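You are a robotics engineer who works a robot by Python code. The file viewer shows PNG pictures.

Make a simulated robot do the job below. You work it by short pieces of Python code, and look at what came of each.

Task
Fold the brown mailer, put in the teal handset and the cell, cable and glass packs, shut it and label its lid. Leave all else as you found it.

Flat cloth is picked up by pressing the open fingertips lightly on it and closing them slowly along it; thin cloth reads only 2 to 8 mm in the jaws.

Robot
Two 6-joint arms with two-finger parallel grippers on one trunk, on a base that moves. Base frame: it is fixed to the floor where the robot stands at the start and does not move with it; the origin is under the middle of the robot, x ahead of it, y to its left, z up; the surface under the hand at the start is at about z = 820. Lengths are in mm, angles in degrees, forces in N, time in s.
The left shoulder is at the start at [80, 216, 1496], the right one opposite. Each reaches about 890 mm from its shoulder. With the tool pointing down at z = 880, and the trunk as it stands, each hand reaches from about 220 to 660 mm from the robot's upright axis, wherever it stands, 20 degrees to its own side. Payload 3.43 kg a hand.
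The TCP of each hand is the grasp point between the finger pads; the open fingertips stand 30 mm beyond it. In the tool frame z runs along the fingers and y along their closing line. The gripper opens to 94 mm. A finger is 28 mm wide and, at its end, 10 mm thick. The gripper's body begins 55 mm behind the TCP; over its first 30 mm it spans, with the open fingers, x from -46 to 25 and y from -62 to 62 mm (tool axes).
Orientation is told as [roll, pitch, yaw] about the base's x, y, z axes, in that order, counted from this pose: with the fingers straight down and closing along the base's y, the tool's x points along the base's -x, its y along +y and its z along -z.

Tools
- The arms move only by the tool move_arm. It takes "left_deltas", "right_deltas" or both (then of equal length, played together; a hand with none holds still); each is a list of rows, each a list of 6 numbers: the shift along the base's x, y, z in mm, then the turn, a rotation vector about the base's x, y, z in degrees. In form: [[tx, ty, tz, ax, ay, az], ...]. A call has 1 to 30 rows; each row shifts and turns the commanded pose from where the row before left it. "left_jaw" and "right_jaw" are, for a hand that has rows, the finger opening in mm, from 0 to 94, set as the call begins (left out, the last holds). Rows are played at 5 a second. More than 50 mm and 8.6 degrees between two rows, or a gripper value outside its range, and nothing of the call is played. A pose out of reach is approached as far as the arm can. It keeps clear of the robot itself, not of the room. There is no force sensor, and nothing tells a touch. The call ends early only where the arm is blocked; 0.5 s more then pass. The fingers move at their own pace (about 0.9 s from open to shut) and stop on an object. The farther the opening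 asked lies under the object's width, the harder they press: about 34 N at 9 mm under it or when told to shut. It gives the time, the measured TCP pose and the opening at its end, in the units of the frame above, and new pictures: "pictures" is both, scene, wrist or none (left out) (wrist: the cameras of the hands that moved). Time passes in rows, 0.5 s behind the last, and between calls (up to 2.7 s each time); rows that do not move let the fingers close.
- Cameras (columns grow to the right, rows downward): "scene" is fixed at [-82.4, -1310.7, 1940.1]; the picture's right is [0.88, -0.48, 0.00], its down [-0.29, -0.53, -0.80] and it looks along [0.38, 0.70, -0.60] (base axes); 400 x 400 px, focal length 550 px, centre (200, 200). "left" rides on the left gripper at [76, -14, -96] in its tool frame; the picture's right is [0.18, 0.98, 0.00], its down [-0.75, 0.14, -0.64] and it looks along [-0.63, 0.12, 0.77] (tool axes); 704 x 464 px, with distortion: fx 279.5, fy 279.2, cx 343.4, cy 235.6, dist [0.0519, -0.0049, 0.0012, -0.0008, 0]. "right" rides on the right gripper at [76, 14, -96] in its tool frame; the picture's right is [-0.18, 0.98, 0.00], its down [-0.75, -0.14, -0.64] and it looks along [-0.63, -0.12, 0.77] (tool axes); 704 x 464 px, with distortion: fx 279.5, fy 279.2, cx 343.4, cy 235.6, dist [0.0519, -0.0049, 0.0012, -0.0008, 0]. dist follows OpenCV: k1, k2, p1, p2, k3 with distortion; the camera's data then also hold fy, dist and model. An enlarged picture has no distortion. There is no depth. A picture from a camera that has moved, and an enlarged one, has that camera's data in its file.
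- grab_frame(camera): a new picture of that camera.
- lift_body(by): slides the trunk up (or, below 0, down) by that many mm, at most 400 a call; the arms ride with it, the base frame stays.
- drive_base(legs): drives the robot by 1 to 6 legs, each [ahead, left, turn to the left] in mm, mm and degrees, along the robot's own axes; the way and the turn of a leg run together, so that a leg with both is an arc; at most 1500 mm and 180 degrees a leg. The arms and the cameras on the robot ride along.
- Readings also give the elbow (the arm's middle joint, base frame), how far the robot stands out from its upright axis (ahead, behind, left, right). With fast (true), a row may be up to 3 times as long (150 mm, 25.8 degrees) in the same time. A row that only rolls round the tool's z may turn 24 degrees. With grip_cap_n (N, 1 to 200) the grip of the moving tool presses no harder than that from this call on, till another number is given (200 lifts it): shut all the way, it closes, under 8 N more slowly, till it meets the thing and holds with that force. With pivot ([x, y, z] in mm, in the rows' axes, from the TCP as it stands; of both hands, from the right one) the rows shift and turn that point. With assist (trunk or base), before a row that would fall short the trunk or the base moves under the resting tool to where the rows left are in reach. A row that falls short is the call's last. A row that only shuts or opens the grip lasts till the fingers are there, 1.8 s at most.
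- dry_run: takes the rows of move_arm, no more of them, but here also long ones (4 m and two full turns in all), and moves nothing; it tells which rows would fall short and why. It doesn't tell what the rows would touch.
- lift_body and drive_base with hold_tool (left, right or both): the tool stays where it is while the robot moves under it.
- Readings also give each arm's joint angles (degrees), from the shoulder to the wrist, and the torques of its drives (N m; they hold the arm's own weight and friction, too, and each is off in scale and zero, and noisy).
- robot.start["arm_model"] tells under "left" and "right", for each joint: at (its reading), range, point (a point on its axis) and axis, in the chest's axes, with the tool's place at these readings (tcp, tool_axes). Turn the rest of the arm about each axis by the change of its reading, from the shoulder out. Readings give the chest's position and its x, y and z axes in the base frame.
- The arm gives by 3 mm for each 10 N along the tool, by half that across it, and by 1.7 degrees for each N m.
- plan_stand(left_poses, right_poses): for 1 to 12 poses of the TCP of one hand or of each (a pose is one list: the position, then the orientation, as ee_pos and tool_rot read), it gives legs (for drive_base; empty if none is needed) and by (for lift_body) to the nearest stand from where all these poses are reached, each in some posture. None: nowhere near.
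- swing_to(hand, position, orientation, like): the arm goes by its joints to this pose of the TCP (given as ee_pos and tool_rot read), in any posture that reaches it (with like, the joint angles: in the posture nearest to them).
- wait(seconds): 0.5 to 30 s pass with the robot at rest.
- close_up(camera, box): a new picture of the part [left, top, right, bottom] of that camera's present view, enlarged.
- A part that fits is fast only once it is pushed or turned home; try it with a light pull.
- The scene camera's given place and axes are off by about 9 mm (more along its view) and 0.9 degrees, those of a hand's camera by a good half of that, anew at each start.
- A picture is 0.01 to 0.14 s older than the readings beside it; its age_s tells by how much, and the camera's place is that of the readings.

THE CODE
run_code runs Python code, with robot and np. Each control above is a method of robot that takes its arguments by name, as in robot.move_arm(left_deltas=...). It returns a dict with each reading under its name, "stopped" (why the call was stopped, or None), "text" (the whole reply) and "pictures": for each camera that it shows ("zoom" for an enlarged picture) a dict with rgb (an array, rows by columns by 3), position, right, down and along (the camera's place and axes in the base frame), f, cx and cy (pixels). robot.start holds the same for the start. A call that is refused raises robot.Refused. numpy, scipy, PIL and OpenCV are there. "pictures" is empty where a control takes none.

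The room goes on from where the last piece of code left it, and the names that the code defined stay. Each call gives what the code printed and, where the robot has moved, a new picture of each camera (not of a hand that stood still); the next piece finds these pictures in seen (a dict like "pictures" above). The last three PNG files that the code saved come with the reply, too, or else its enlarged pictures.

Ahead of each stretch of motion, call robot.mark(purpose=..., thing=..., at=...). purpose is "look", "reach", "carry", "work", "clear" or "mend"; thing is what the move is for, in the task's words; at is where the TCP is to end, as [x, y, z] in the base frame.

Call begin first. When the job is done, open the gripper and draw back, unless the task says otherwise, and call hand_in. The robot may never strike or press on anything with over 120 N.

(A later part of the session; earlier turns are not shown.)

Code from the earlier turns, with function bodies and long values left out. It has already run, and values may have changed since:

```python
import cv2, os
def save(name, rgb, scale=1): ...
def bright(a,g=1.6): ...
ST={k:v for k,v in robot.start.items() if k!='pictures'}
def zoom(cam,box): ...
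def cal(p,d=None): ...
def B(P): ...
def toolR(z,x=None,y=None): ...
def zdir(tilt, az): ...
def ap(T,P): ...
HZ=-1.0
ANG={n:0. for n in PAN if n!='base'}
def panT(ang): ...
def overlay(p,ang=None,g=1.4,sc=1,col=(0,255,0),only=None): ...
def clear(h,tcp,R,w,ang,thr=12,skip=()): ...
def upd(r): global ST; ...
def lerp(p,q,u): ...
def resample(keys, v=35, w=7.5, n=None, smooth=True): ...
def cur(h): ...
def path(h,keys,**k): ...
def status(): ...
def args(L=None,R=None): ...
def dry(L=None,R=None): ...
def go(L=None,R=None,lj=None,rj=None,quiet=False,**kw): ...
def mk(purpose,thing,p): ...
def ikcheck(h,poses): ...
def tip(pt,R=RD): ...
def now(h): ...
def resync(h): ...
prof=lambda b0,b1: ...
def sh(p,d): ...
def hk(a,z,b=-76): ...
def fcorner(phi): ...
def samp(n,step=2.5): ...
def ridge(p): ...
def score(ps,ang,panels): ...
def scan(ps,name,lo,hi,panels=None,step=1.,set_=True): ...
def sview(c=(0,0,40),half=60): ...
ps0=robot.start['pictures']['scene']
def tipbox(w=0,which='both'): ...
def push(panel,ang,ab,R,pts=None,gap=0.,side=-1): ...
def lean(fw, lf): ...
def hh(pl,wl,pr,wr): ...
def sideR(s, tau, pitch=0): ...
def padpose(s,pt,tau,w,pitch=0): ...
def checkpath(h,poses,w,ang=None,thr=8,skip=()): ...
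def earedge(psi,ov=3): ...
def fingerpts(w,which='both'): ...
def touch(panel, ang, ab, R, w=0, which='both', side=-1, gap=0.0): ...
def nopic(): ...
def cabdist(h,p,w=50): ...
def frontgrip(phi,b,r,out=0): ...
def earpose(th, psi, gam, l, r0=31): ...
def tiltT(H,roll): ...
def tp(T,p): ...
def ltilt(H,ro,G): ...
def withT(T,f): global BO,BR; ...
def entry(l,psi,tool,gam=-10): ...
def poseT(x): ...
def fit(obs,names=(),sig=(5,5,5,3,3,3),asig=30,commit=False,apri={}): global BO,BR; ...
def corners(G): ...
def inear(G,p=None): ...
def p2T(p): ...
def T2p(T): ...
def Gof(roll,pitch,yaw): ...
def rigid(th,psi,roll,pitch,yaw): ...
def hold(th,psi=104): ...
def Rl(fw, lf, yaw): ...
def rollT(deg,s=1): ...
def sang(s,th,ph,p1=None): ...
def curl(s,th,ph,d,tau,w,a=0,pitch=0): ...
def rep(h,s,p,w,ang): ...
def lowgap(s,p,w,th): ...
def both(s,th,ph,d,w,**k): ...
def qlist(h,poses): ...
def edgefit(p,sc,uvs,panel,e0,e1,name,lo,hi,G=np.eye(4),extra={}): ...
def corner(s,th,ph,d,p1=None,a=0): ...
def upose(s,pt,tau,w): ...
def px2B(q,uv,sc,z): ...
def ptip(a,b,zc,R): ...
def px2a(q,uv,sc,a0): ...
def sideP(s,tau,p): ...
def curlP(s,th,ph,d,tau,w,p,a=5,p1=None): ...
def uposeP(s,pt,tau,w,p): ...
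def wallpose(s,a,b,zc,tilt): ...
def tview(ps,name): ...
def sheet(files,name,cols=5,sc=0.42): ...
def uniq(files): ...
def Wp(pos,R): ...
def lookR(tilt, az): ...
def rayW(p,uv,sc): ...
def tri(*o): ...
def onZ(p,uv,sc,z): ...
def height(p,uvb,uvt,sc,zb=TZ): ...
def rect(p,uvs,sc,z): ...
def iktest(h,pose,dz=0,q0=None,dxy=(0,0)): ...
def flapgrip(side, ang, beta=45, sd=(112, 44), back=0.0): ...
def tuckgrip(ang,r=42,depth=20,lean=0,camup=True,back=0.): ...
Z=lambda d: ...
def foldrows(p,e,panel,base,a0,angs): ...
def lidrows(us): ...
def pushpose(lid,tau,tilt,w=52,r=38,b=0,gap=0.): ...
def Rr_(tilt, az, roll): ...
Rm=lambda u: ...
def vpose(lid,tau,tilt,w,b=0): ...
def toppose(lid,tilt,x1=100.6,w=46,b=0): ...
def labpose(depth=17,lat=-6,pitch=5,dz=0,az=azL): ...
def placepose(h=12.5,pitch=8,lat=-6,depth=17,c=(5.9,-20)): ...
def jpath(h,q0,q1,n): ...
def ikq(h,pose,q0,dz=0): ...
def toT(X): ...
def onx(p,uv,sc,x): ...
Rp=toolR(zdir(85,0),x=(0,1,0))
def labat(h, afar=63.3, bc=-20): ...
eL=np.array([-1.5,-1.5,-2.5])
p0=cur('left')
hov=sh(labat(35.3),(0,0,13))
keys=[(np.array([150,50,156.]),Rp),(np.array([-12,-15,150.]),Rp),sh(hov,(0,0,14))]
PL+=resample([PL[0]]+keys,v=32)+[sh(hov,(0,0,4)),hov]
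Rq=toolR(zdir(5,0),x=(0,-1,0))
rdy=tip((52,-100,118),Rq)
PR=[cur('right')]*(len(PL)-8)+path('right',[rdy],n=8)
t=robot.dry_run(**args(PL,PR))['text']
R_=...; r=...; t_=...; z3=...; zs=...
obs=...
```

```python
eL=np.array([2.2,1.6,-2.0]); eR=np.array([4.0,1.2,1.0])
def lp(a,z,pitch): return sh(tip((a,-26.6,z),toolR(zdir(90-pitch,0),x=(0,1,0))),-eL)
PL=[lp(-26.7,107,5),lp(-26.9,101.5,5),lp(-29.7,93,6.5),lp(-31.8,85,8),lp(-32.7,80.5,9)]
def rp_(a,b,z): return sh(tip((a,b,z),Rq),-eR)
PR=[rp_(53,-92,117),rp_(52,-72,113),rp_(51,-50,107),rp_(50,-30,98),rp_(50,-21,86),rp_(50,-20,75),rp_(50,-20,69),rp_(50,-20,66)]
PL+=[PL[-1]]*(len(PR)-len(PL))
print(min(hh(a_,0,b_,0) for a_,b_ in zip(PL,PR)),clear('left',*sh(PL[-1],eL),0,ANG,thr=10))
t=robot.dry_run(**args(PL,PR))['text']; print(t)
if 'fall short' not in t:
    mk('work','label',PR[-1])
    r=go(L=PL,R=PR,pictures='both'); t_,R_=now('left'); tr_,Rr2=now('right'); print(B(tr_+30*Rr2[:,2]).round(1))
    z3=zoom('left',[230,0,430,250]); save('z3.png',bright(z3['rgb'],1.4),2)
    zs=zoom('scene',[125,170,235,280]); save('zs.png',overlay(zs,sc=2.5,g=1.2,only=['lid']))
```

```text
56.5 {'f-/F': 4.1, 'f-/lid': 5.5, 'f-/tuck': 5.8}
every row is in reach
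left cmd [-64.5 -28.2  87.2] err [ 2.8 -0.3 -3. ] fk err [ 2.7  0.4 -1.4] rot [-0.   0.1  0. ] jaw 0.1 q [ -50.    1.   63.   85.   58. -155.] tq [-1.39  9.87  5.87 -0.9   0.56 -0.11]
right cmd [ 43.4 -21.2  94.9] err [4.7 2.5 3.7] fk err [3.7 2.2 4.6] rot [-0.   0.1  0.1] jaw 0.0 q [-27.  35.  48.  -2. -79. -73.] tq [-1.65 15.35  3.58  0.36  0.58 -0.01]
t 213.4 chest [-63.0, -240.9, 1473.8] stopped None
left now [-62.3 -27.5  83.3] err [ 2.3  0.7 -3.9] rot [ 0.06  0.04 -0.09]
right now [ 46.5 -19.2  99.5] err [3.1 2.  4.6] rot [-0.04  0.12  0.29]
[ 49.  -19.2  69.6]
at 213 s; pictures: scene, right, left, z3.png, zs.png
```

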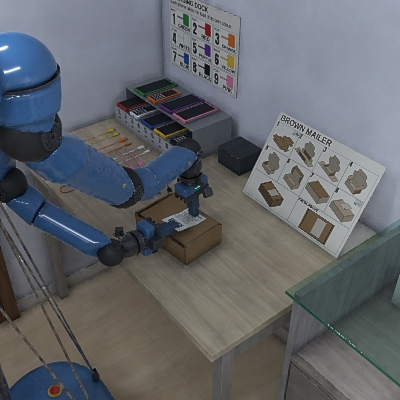

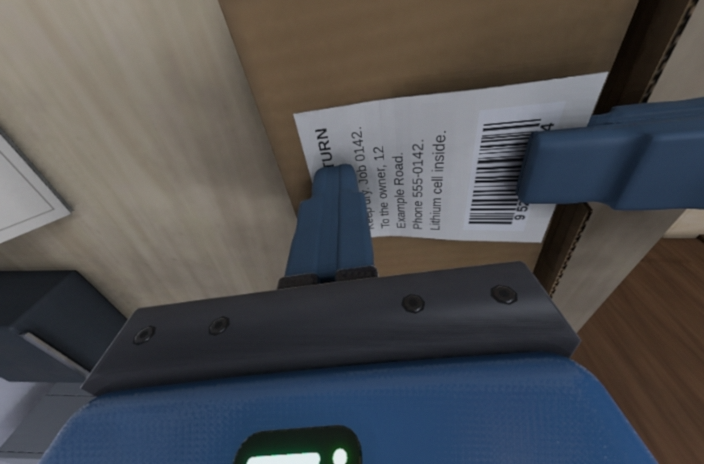

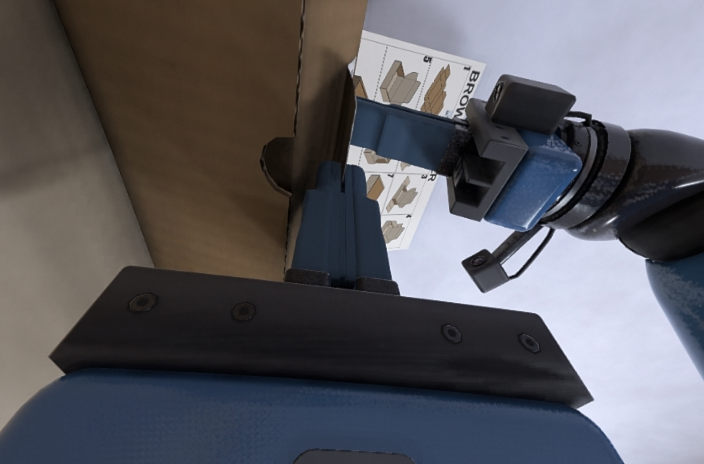

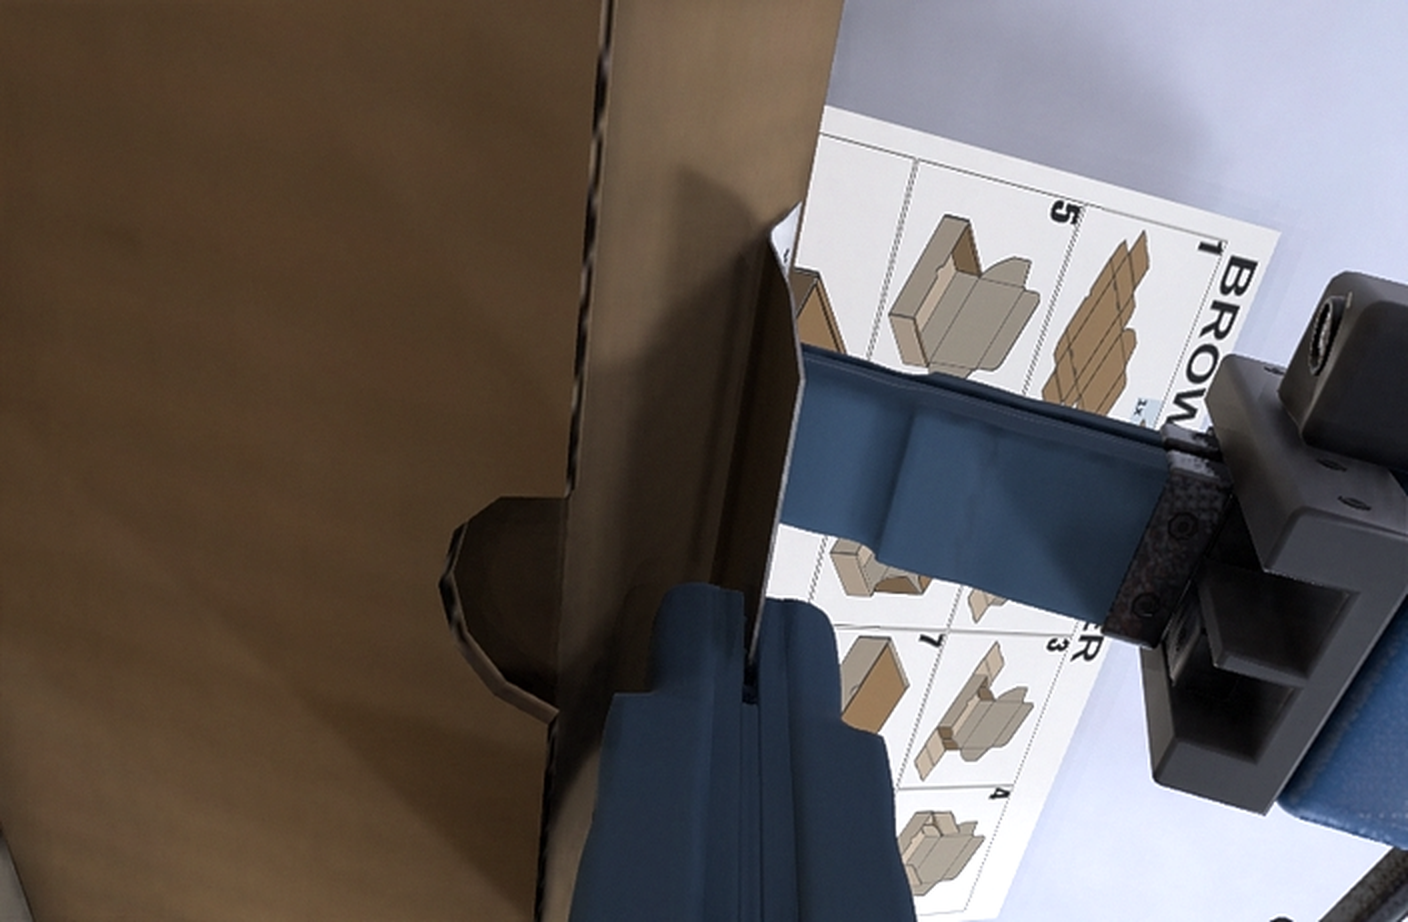

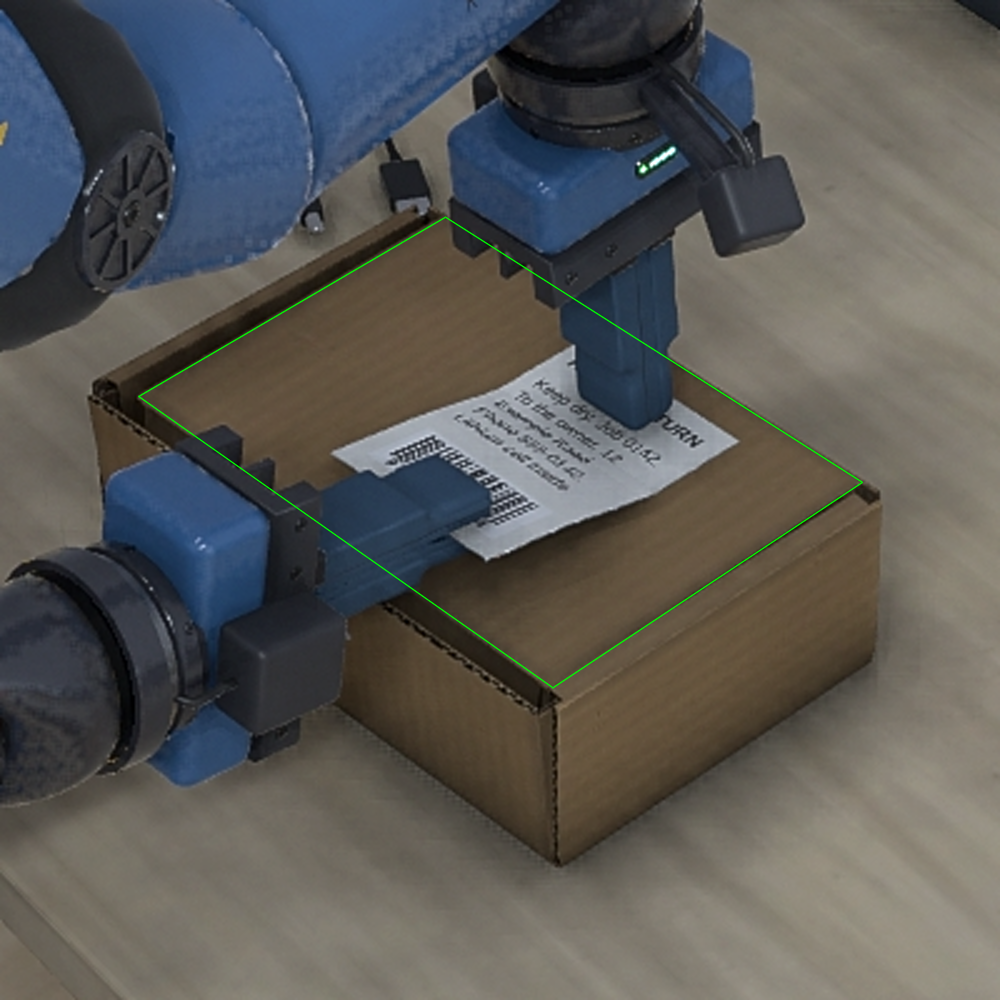

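```python
p0=cur('left')
park=(np.array([-120,110,150.]),toolR(zdir(72,-12),x=(0.2,1,0)))
PL=[sh(p0,(0,0,2)),sh(p0,(-2,0,4)),sh(p0,(-12,0,5)),sh(p0,(-26,0,7))]
PL+=resample([PL[-1],sh(p0,(-42,8,16)),(np.array([-116,45,125.]),lerp(p0,park,.4)[1]),park],v=28)
ikcheck('left',PL); checkpath('left',[sh(p,(2.5,0,-3)) for p in PL[1:]],8,thr=10); print(min(hh(p,8,cur('right'),0) for p in PL))
t=robot.dry_run(**args(PL,None))['text']; print(t)
if 'fall short' not in t:
    mk('clear','label',park)
    r=go(L=PL,lj=8,pictures='both'); now('left')
    zs=zoom('scene',[135,180,225,270]); save('zs.png',bright(zs['rgb'],1.2),2.5)
```

```text
left 10 rows; least margin (np.float64(-14.4), 9, array([ -30.,  -31.,  108.,  104.,   27., -186.])) max joint step 11.4 end [ -30.  -31.  108.  104.   27. -186.]
left near: {'f-/F': (2.2, 1), 'f-/lid': (4.6, 0), 'f-/tuck': (4.6, 0)}
49.7
left hand would fall short: row 9, 10 (row 9: joint 6 at its end (1 is at the shoulder); short by 9.0 mm and 2.0 degrees; another posture of the arm reaches the last pose; with assist the robot looks for a place from which the rows are in reach)
at 213 s; pictures: scene
```

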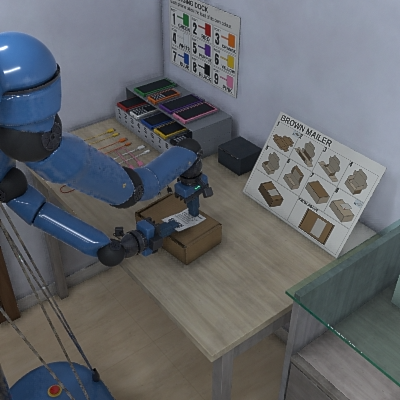

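```python
for xz in (0.5,-0.5):
    pk=(np.array([-125,130,135.]),toolR(zdir(86,0),x=(0,1,xz))); print(xz,iktest('left',pk))
best_=max((0.5,-0.5),key=lambda xz: iktest('left',(np.array([-125,130,135.]),toolR(zdir(86,0),x=(0,1,xz))))[2])
park=(np.array([-125,130,135.]),toolR(zdir(86,0),x=(0,1,best_*.6)))
PL=[sh(p0,(0,0,2)),sh(p0,(-2,0,4)),sh(p0,(-12,0,5)),sh(p0,(-26,0,7))]
PL+=resample([PL[-1],sh(p0,(-42,8,16)),(np.array([-118,45,120.]),lerp(p0,park,.4)[1]),park],v=30)
ikcheck('left',PL); checkpath('left',[sh(p,(2.5,0,-3)) for p in PL[1:]],8,thr=10)
t=robot.dry_run(**args(PL,None))['text']; print(t)
if 'fall short' not in t:
    mk('clear','label',park)
    r=go(L=PL,lj=8,pictures='both'); now('left')
    zs=zoom('scene',[135,180,225,270]); save('zs.png',bright(zs['rgb'],1.2),2.5)
```

```text
0.5 (array([ -40.,  -27.,   93.,   76.,   52., -179.]), np.float64(0.0), np.float64(-7.4))
-0.5 (array([ -40.,  -27.,   93.,   76.,   52., -126.]), np.float64(0.0), np.float64(39.5))
left 10 rows; least margin (np.float64(13.1), 4, array([ -56.,   -6.,   75.,   89.,   64., -159.])) max joint step 6.8 end [ -40.  -27.   93.   76.   52. -136.]
left near: {'f-/F': (2.2, 1), 'f-/lid': (4.6, 0), 'f-/tuck': (4.6, 0)}
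every row is in reach
left cmd [-125.  130.  135.] err [ 2.8  2.  -3.7] fk err [ 2.7  2.1 -2.5] rot [-0.2  0.3  0.2] jaw 8.6 q [ -39.  -26.   92.   76.   51. -136.] tq [ 0.13  1.24  6.02 -0.88  0.63 -0.11]
right cmd [ 43.4 -21.2  94.9] err [4.8 2.5 3.7] fk err [4.1 2.5 5. ] rot [-0.1  0.1  0.2] jaw 0.0 q [-27.  35.  48.  -2. -79. -73.] tq [-1.87 14.92  4.39  0.4   0.52 -0.01]
t 216.6 chest [-63.1, -240.9, 1473.7] stopped None
left now [-123.1  130.4  129.3] err [ 1.9  0.4 -5.7] rot [-0.02  0.36  0.02]
at 217 s; pictures: scene, left, zs.png
```

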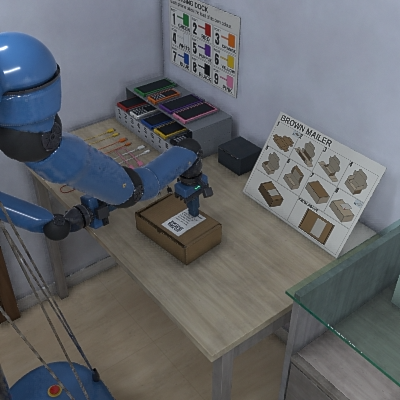

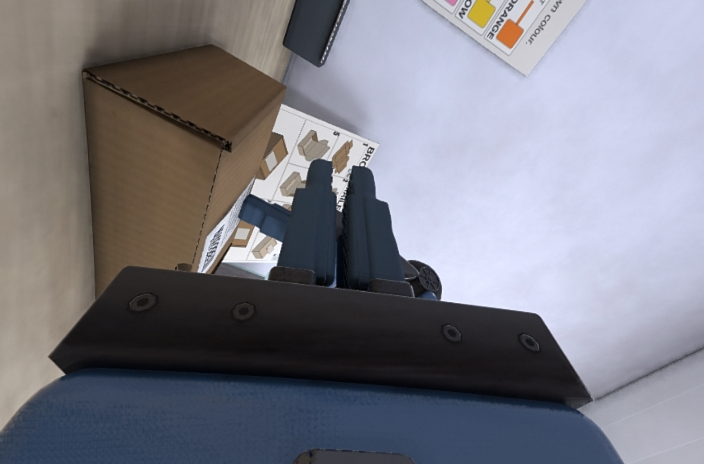

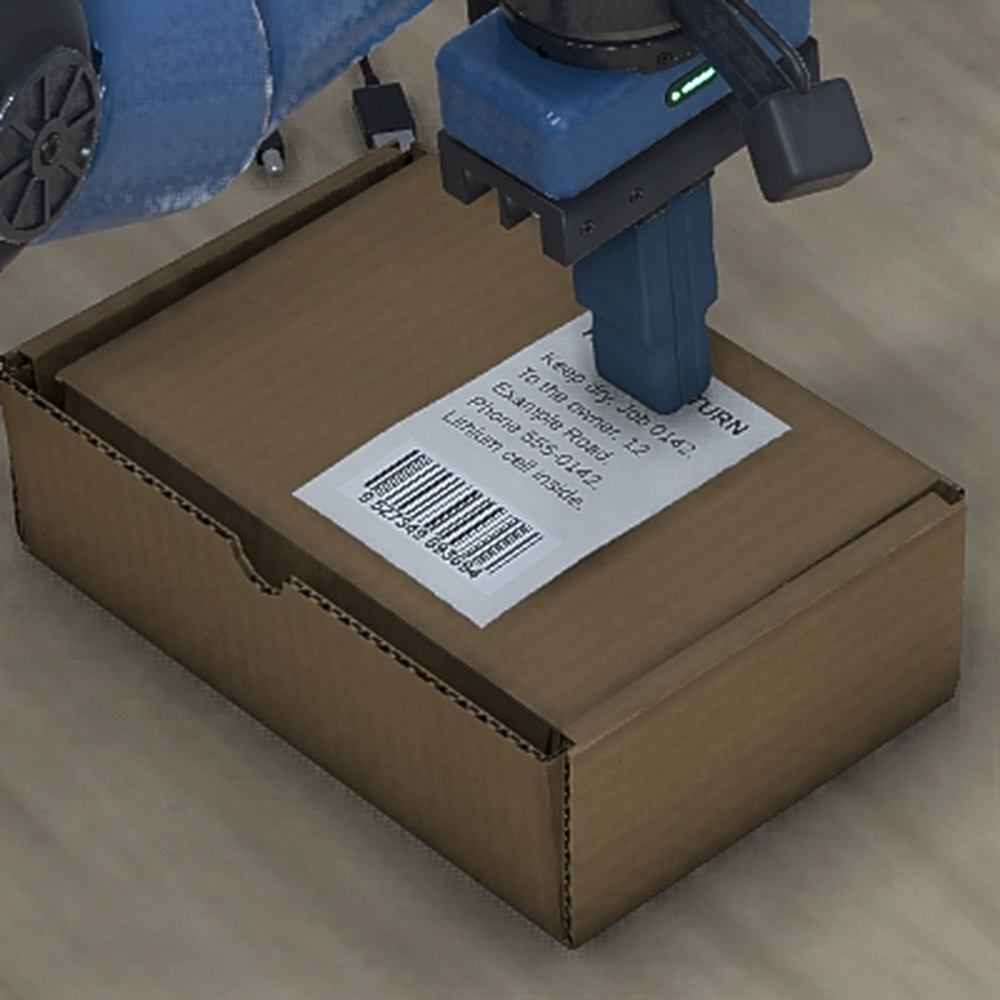

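```python
def zc_(a): return 66-(50-a)*0.038-0.6
PR=[rp_(46,-20,75),rp_(26,-20,80),rp_(13,-20,73),rp_(12,-20,zc_(12)+1),rp_(12,-20,zc_(12)),rp_(12,-20,zc_(12))]
mk('work','label',rp_(-34,-20,zc_(-34)))
r=go(R=PR,pictures='wrist'); tr_,Rr2=now('right'); print(B(tr_+30*Rr2[:,2]).round(1))
zl=zoom('left',[170,160,290,280]); save('zl.png',bright(zl['rgb'],1.1),2)
zs=zoom('scene',[135,180,225,270]); save('zs.png',bright(zs['rgb'],1.2),2.5)
```

```text
left cmd [-125.  130.  135.] err [ 2.3  2.1 -3.5] fk err [ 1.8  0.7 -2.4] rot [-0.1  0.2  0. ] jaw 8.6 q [ -39.  -26.   92.   76.   51. -136.] tq [-0.27  1.23  6.04 -0.77  0.66 -0.14]
right cmd [  5.4 -21.2  92.8] err [4.1 0.7 3. ] fk err [4.  1.  4.7] rot [-0.  -0.   0.1] jaw 0.0 q [-28.  27.  61.  -2. -84. -72.] tq [-0.23 12.03  3.44  0.16  0.4  -0.03]
t 217.9 chest [-64.7, -241.9, 1473.1] stopped None
right now [ 10.3 -18.9  98.3] err [4.9 2.3 5.4] rot [0.09 0.09 0.18]
[ 12.8 -18.8  68.4]
at 218 s; pictures: scene, right, zl.png, zs.png
```

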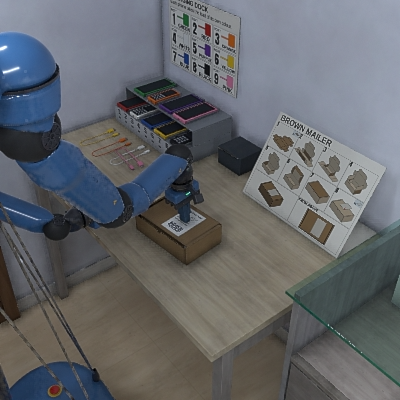

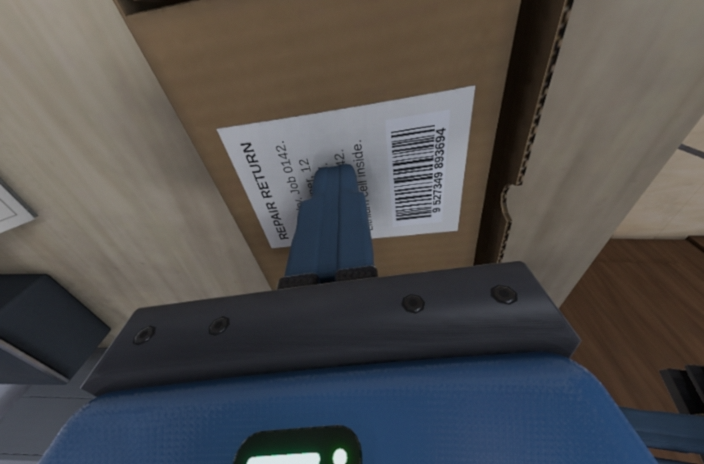

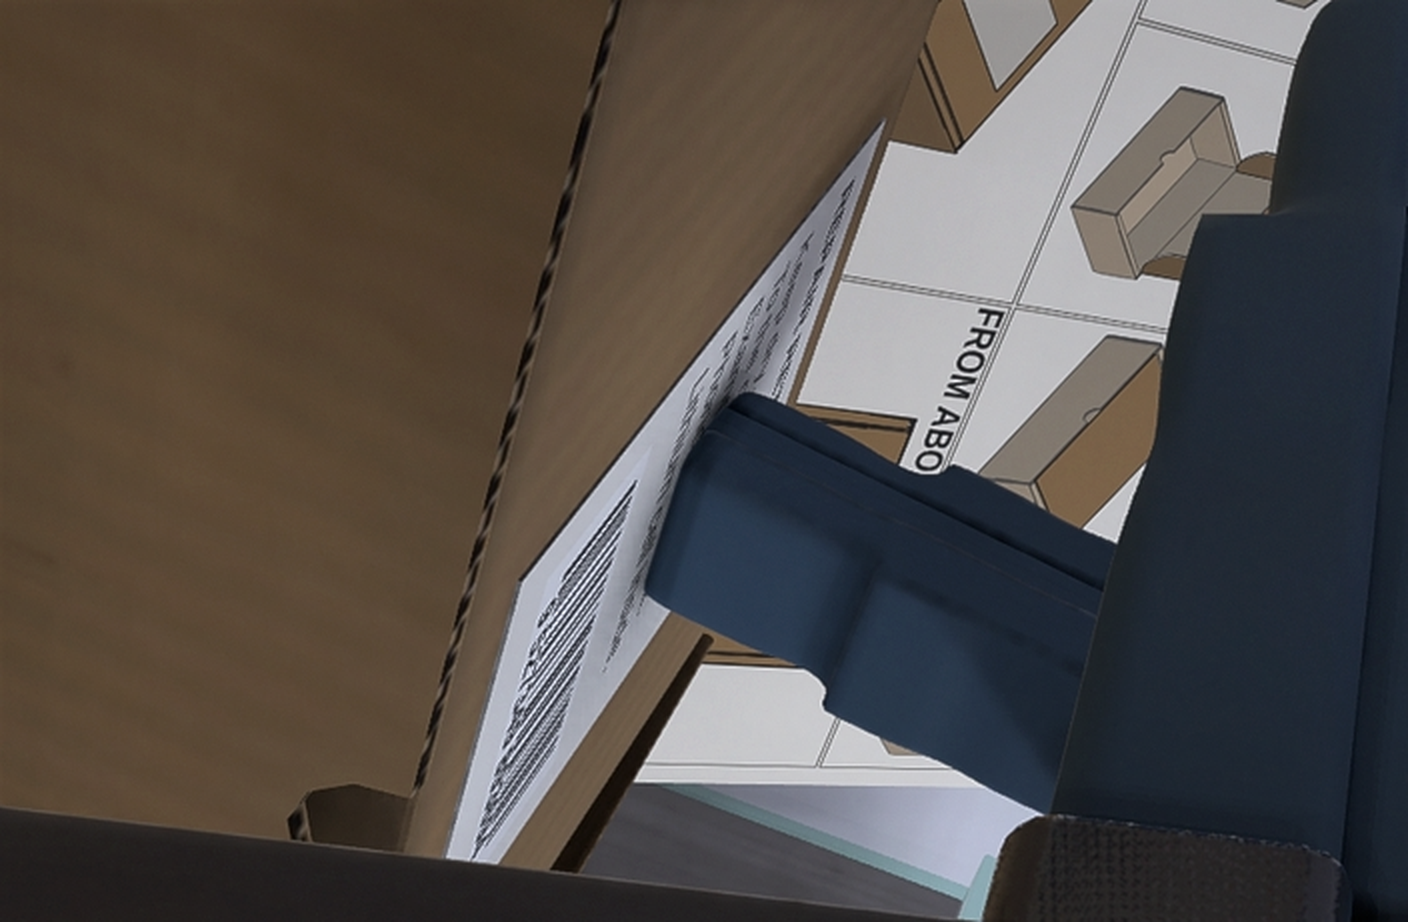

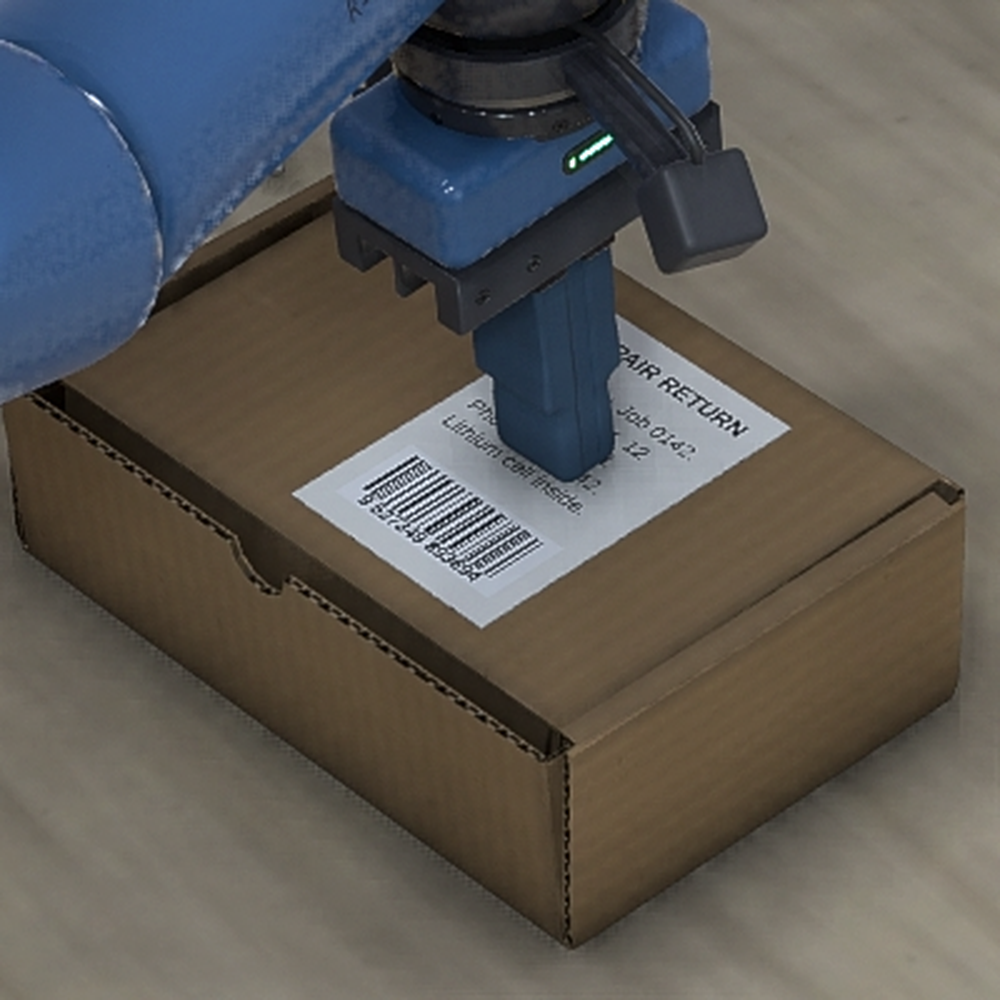

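```python
PR=[rp_(8,-20,74),rp_(-14,-20,79),rp_(-30,-20,72),rp_(-31,-20,zc_(-31)+1.4),rp_(-31,-20,zc_(-31)+.4),rp_(-31,-20,zc_(-31)+.4)]
r=go(R=PR,pictures='wrist'); tr_,Rr2=now('right'); print(B(tr_+30*Rr2[:,2]).round(1))
zl=zoom('left',[170,160,290,280]); save('zl.png',bright(zl['rgb'],1.1),2)
```

```text
left cmd [-125.  130.  135.] err [ 2.5  1.8 -3.5] fk err [ 1.9  0.1 -2.6] rot [-0.1  0.2  0. ] jaw 8.6 q [ -39.  -26.   92.   76.   51. -136.] tq [-0.26  1.05  6.02 -0.72  0.66 -0.15]
right cmd [-37.6 -21.2  91.6] err [ 3.3 -1.1  3.6] fk err [ 2.6 -1.8  3.7] rot [-0.1  0.1  0.1] jaw 0.0 q [-30.  19.  73.  -2. -88. -70.] tq [-0.89 11.83  3.88  0.24  0.48 -0.03]
t 219.3 chest [-64.3, -242.2, 1473.1] stopped None
right now [-34.3 -22.5  95.8] err [ 3.3 -1.3  4.2] rot [-0.1   0.06  0.25]
[-31.7 -22.5  65.9]
at 219 s; pictures: scene, right, zl.png
```

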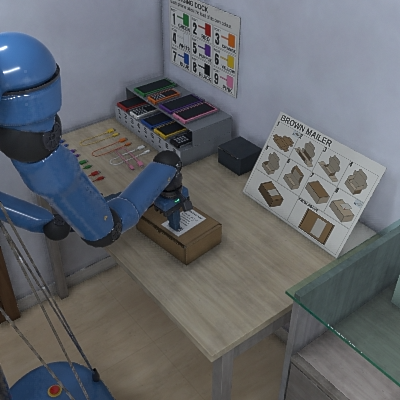

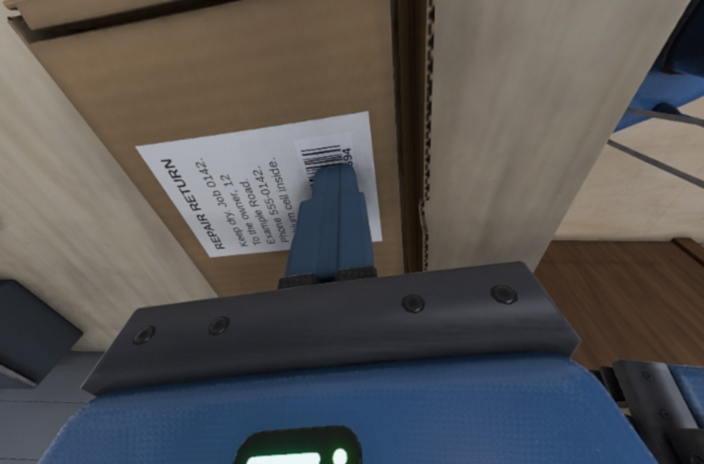

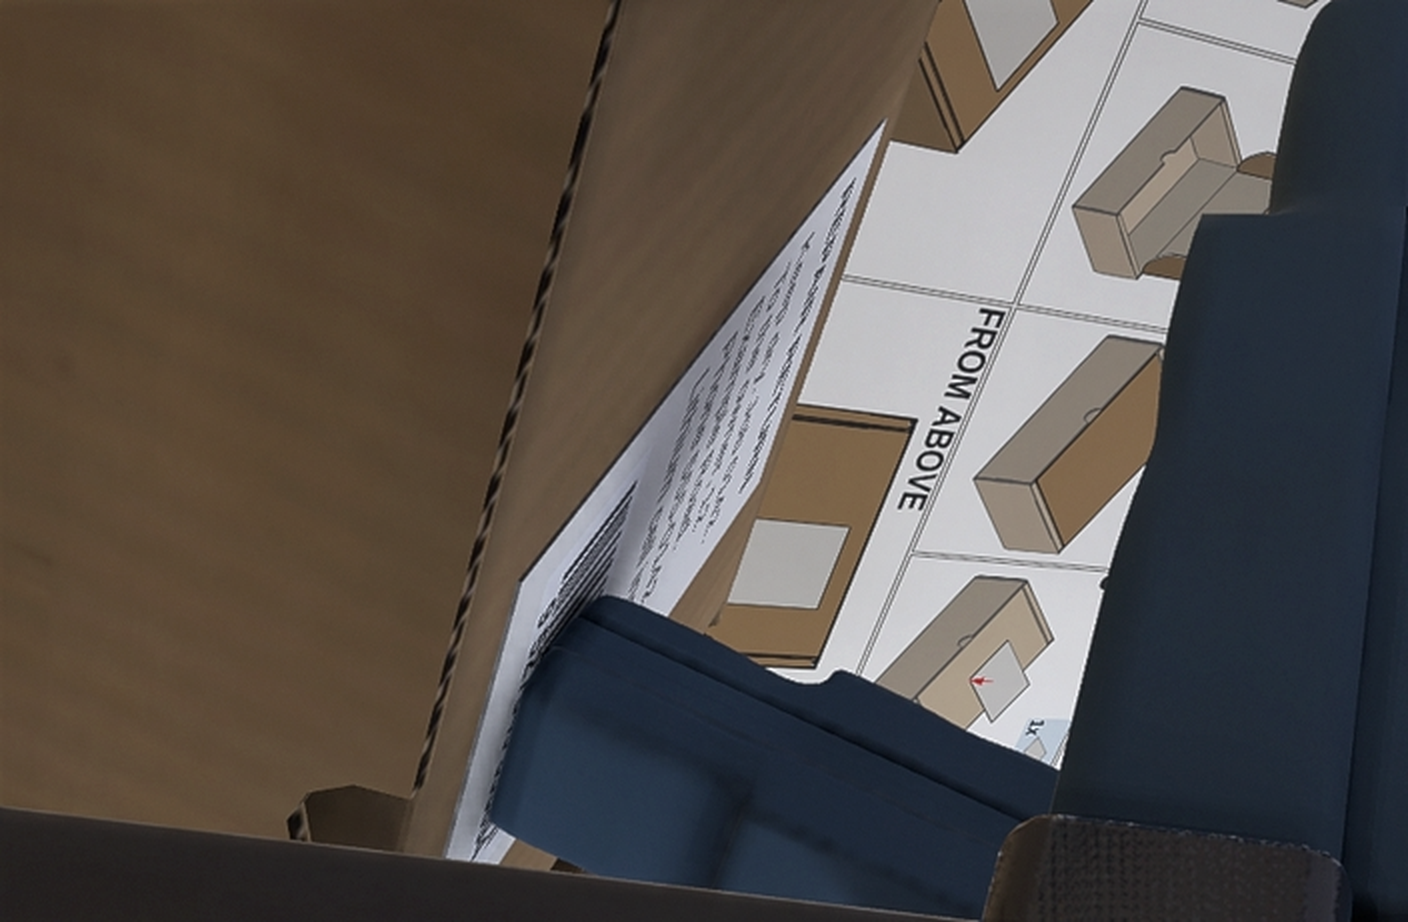

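```python
p0=cur('right'); endR=(np.array([-30,-95,235.]),toolR(zdir(12,0),x=(0,-1,0)))
PR=[sh(p0,(0,0,14))]; PR+=resample([PR[0],sh(p0,(0,-10,60)),endR],v=34)
PL=resample([cur('left'),sh(cur('left'),(-10,45,45))],n=len(PR))
t=robot.dry_run(**args(PL,PR))['text']; print(t)
if 'fall short' not in t:
    mk('clear','brown mailer',endR)
    r=go(L=PL,R=PR,lj=80,rj=80,pictures='both')
    zr=zoom('right',[230,40,490,270]); save('zr.png',bright(zr['rgb'],1.2),2)
    zs=zoom('scene',[130,180,230,275]); save('zs.png',bright(zs['rgb'],1.2),2.5)
```

```text
every row is in reach
left cmd [-135.  175.  180.] err [ 3.2  1.8 -3.2] fk err [ 2.3  1.8 -2.6] rot [ 0.   0.2 -0.1] jaw 80.1 q [ -28.  -35.  106.   72.   40. -138.] tq [-0.34 -2.04  5.95 -0.58  0.69 -0.14]
right cmd [-30. -95. 235.] err [2.9 0.4 0.2] fk err [2.5 0.6 0.5] rot [0.1 0.3 0.2] jaw 79.9 q [ -21.   17.  102.   -2. -108.  -80.] tq [-0.33 13.38  6.35 -0.18  0.3  -0.05]
t 221.6 chest [-62.5, -240.3, 1472.8] stopped None
at 222 s; pictures: scene, right, left, zr.png, zs.png
```

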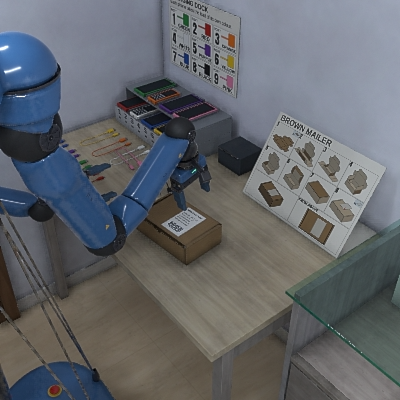

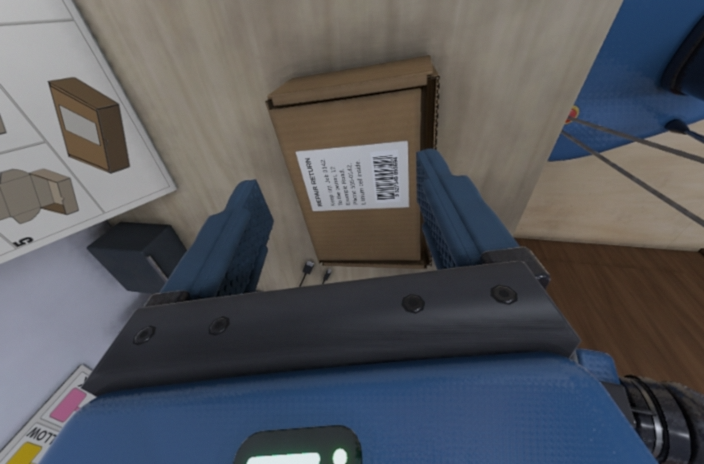

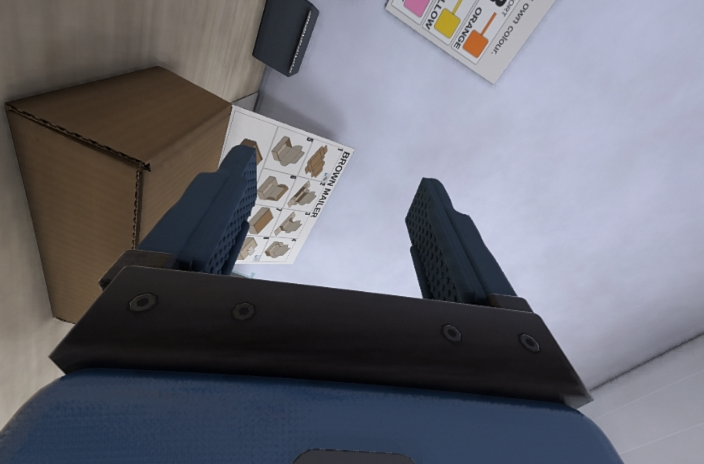

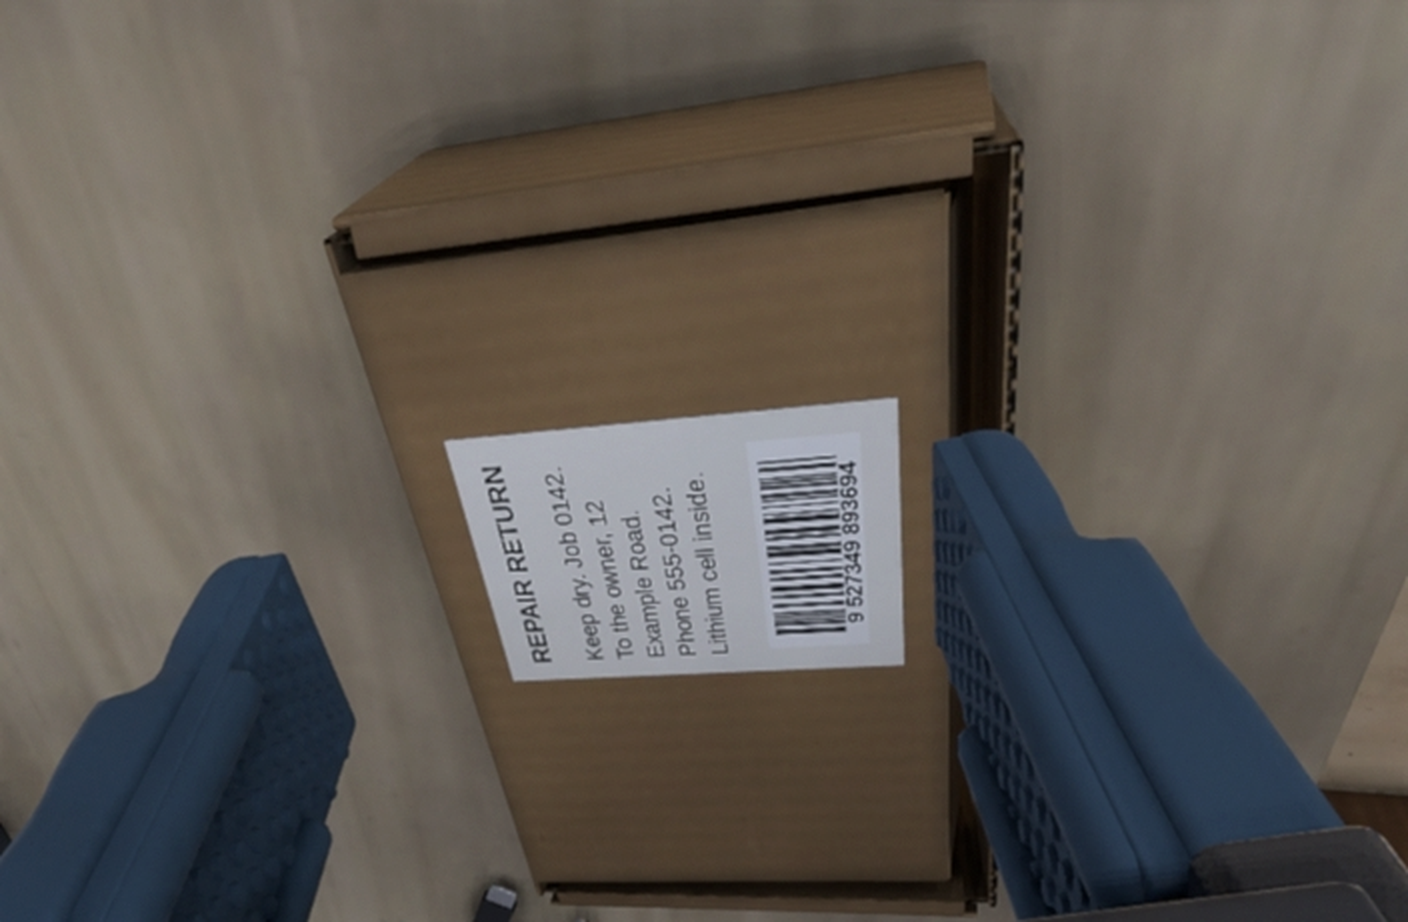

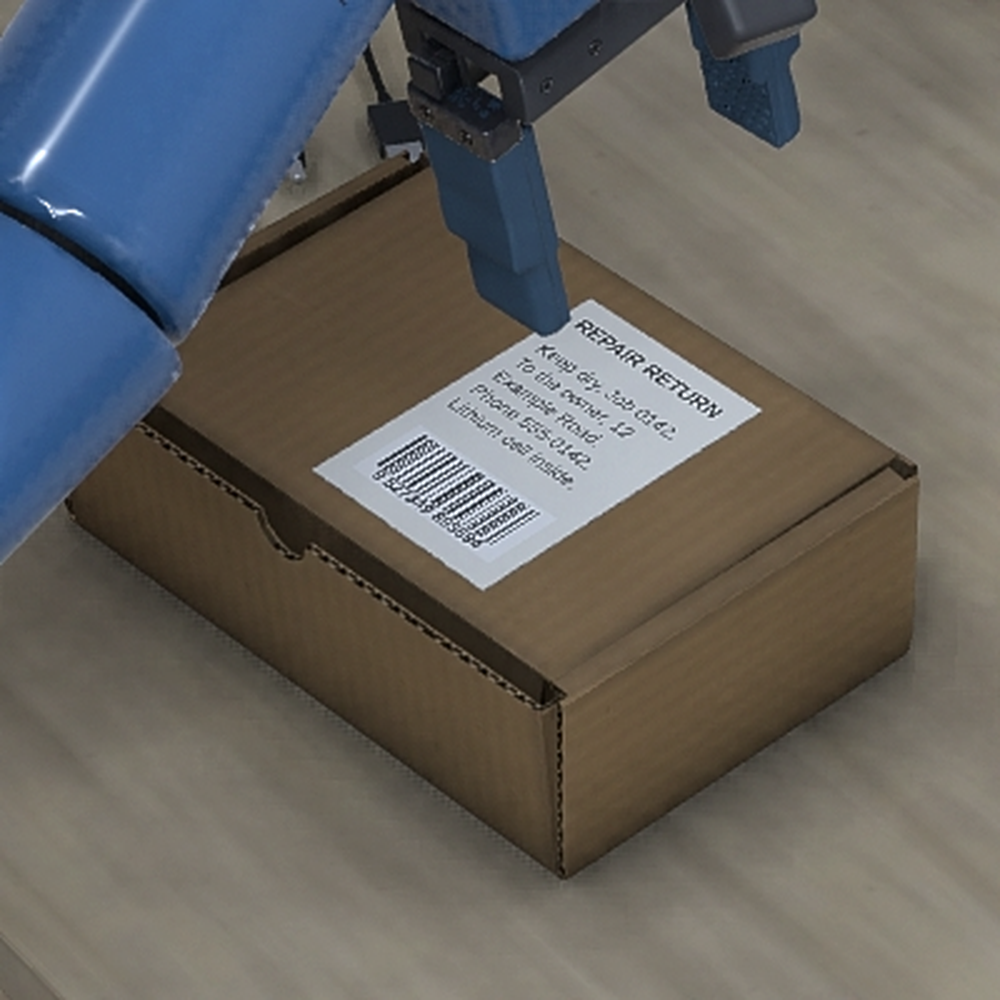

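```python
src=np.float32([(340,273),(952,190),(950,880),(541,884)]); dst=np.float32([(71.5,-102.3),(-69.4,-102.3),(-69.4,102.3),(71.5,102.3)])
H=cv2.getPerspectiveTransform(src,dst); q=cv2.perspectiveTransform(np.float32([[(444,441),(897,398),(905,665),(513,681)]]),H)[0]; print(q.round(1),q.mean(0).round(1))
psN=robot.grab_frame(camera='scene')['pictures']['scene']
save('cmp.png',np.hstack([bright(ps0['rgb'][60:300,20:400],1.2),bright(psN['rgb'][60:300,20:400],1.2)]),2)
```

```text
[[ 58.3 -59.6]
 [-56.8 -59.2]
 [-56.9  16.9]
 [ 59.2  15.7]] [  0.9 -21.6]
at 222 s; pictures: cmp.png
```

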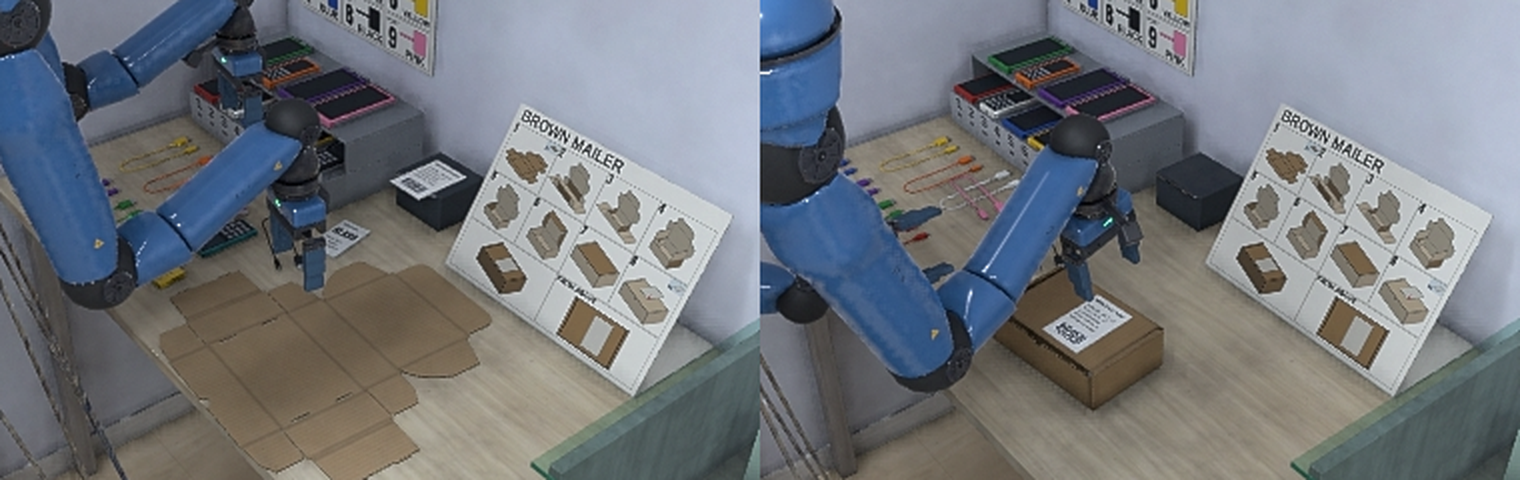

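Request:
hand_in()

```text
Handed in.
```

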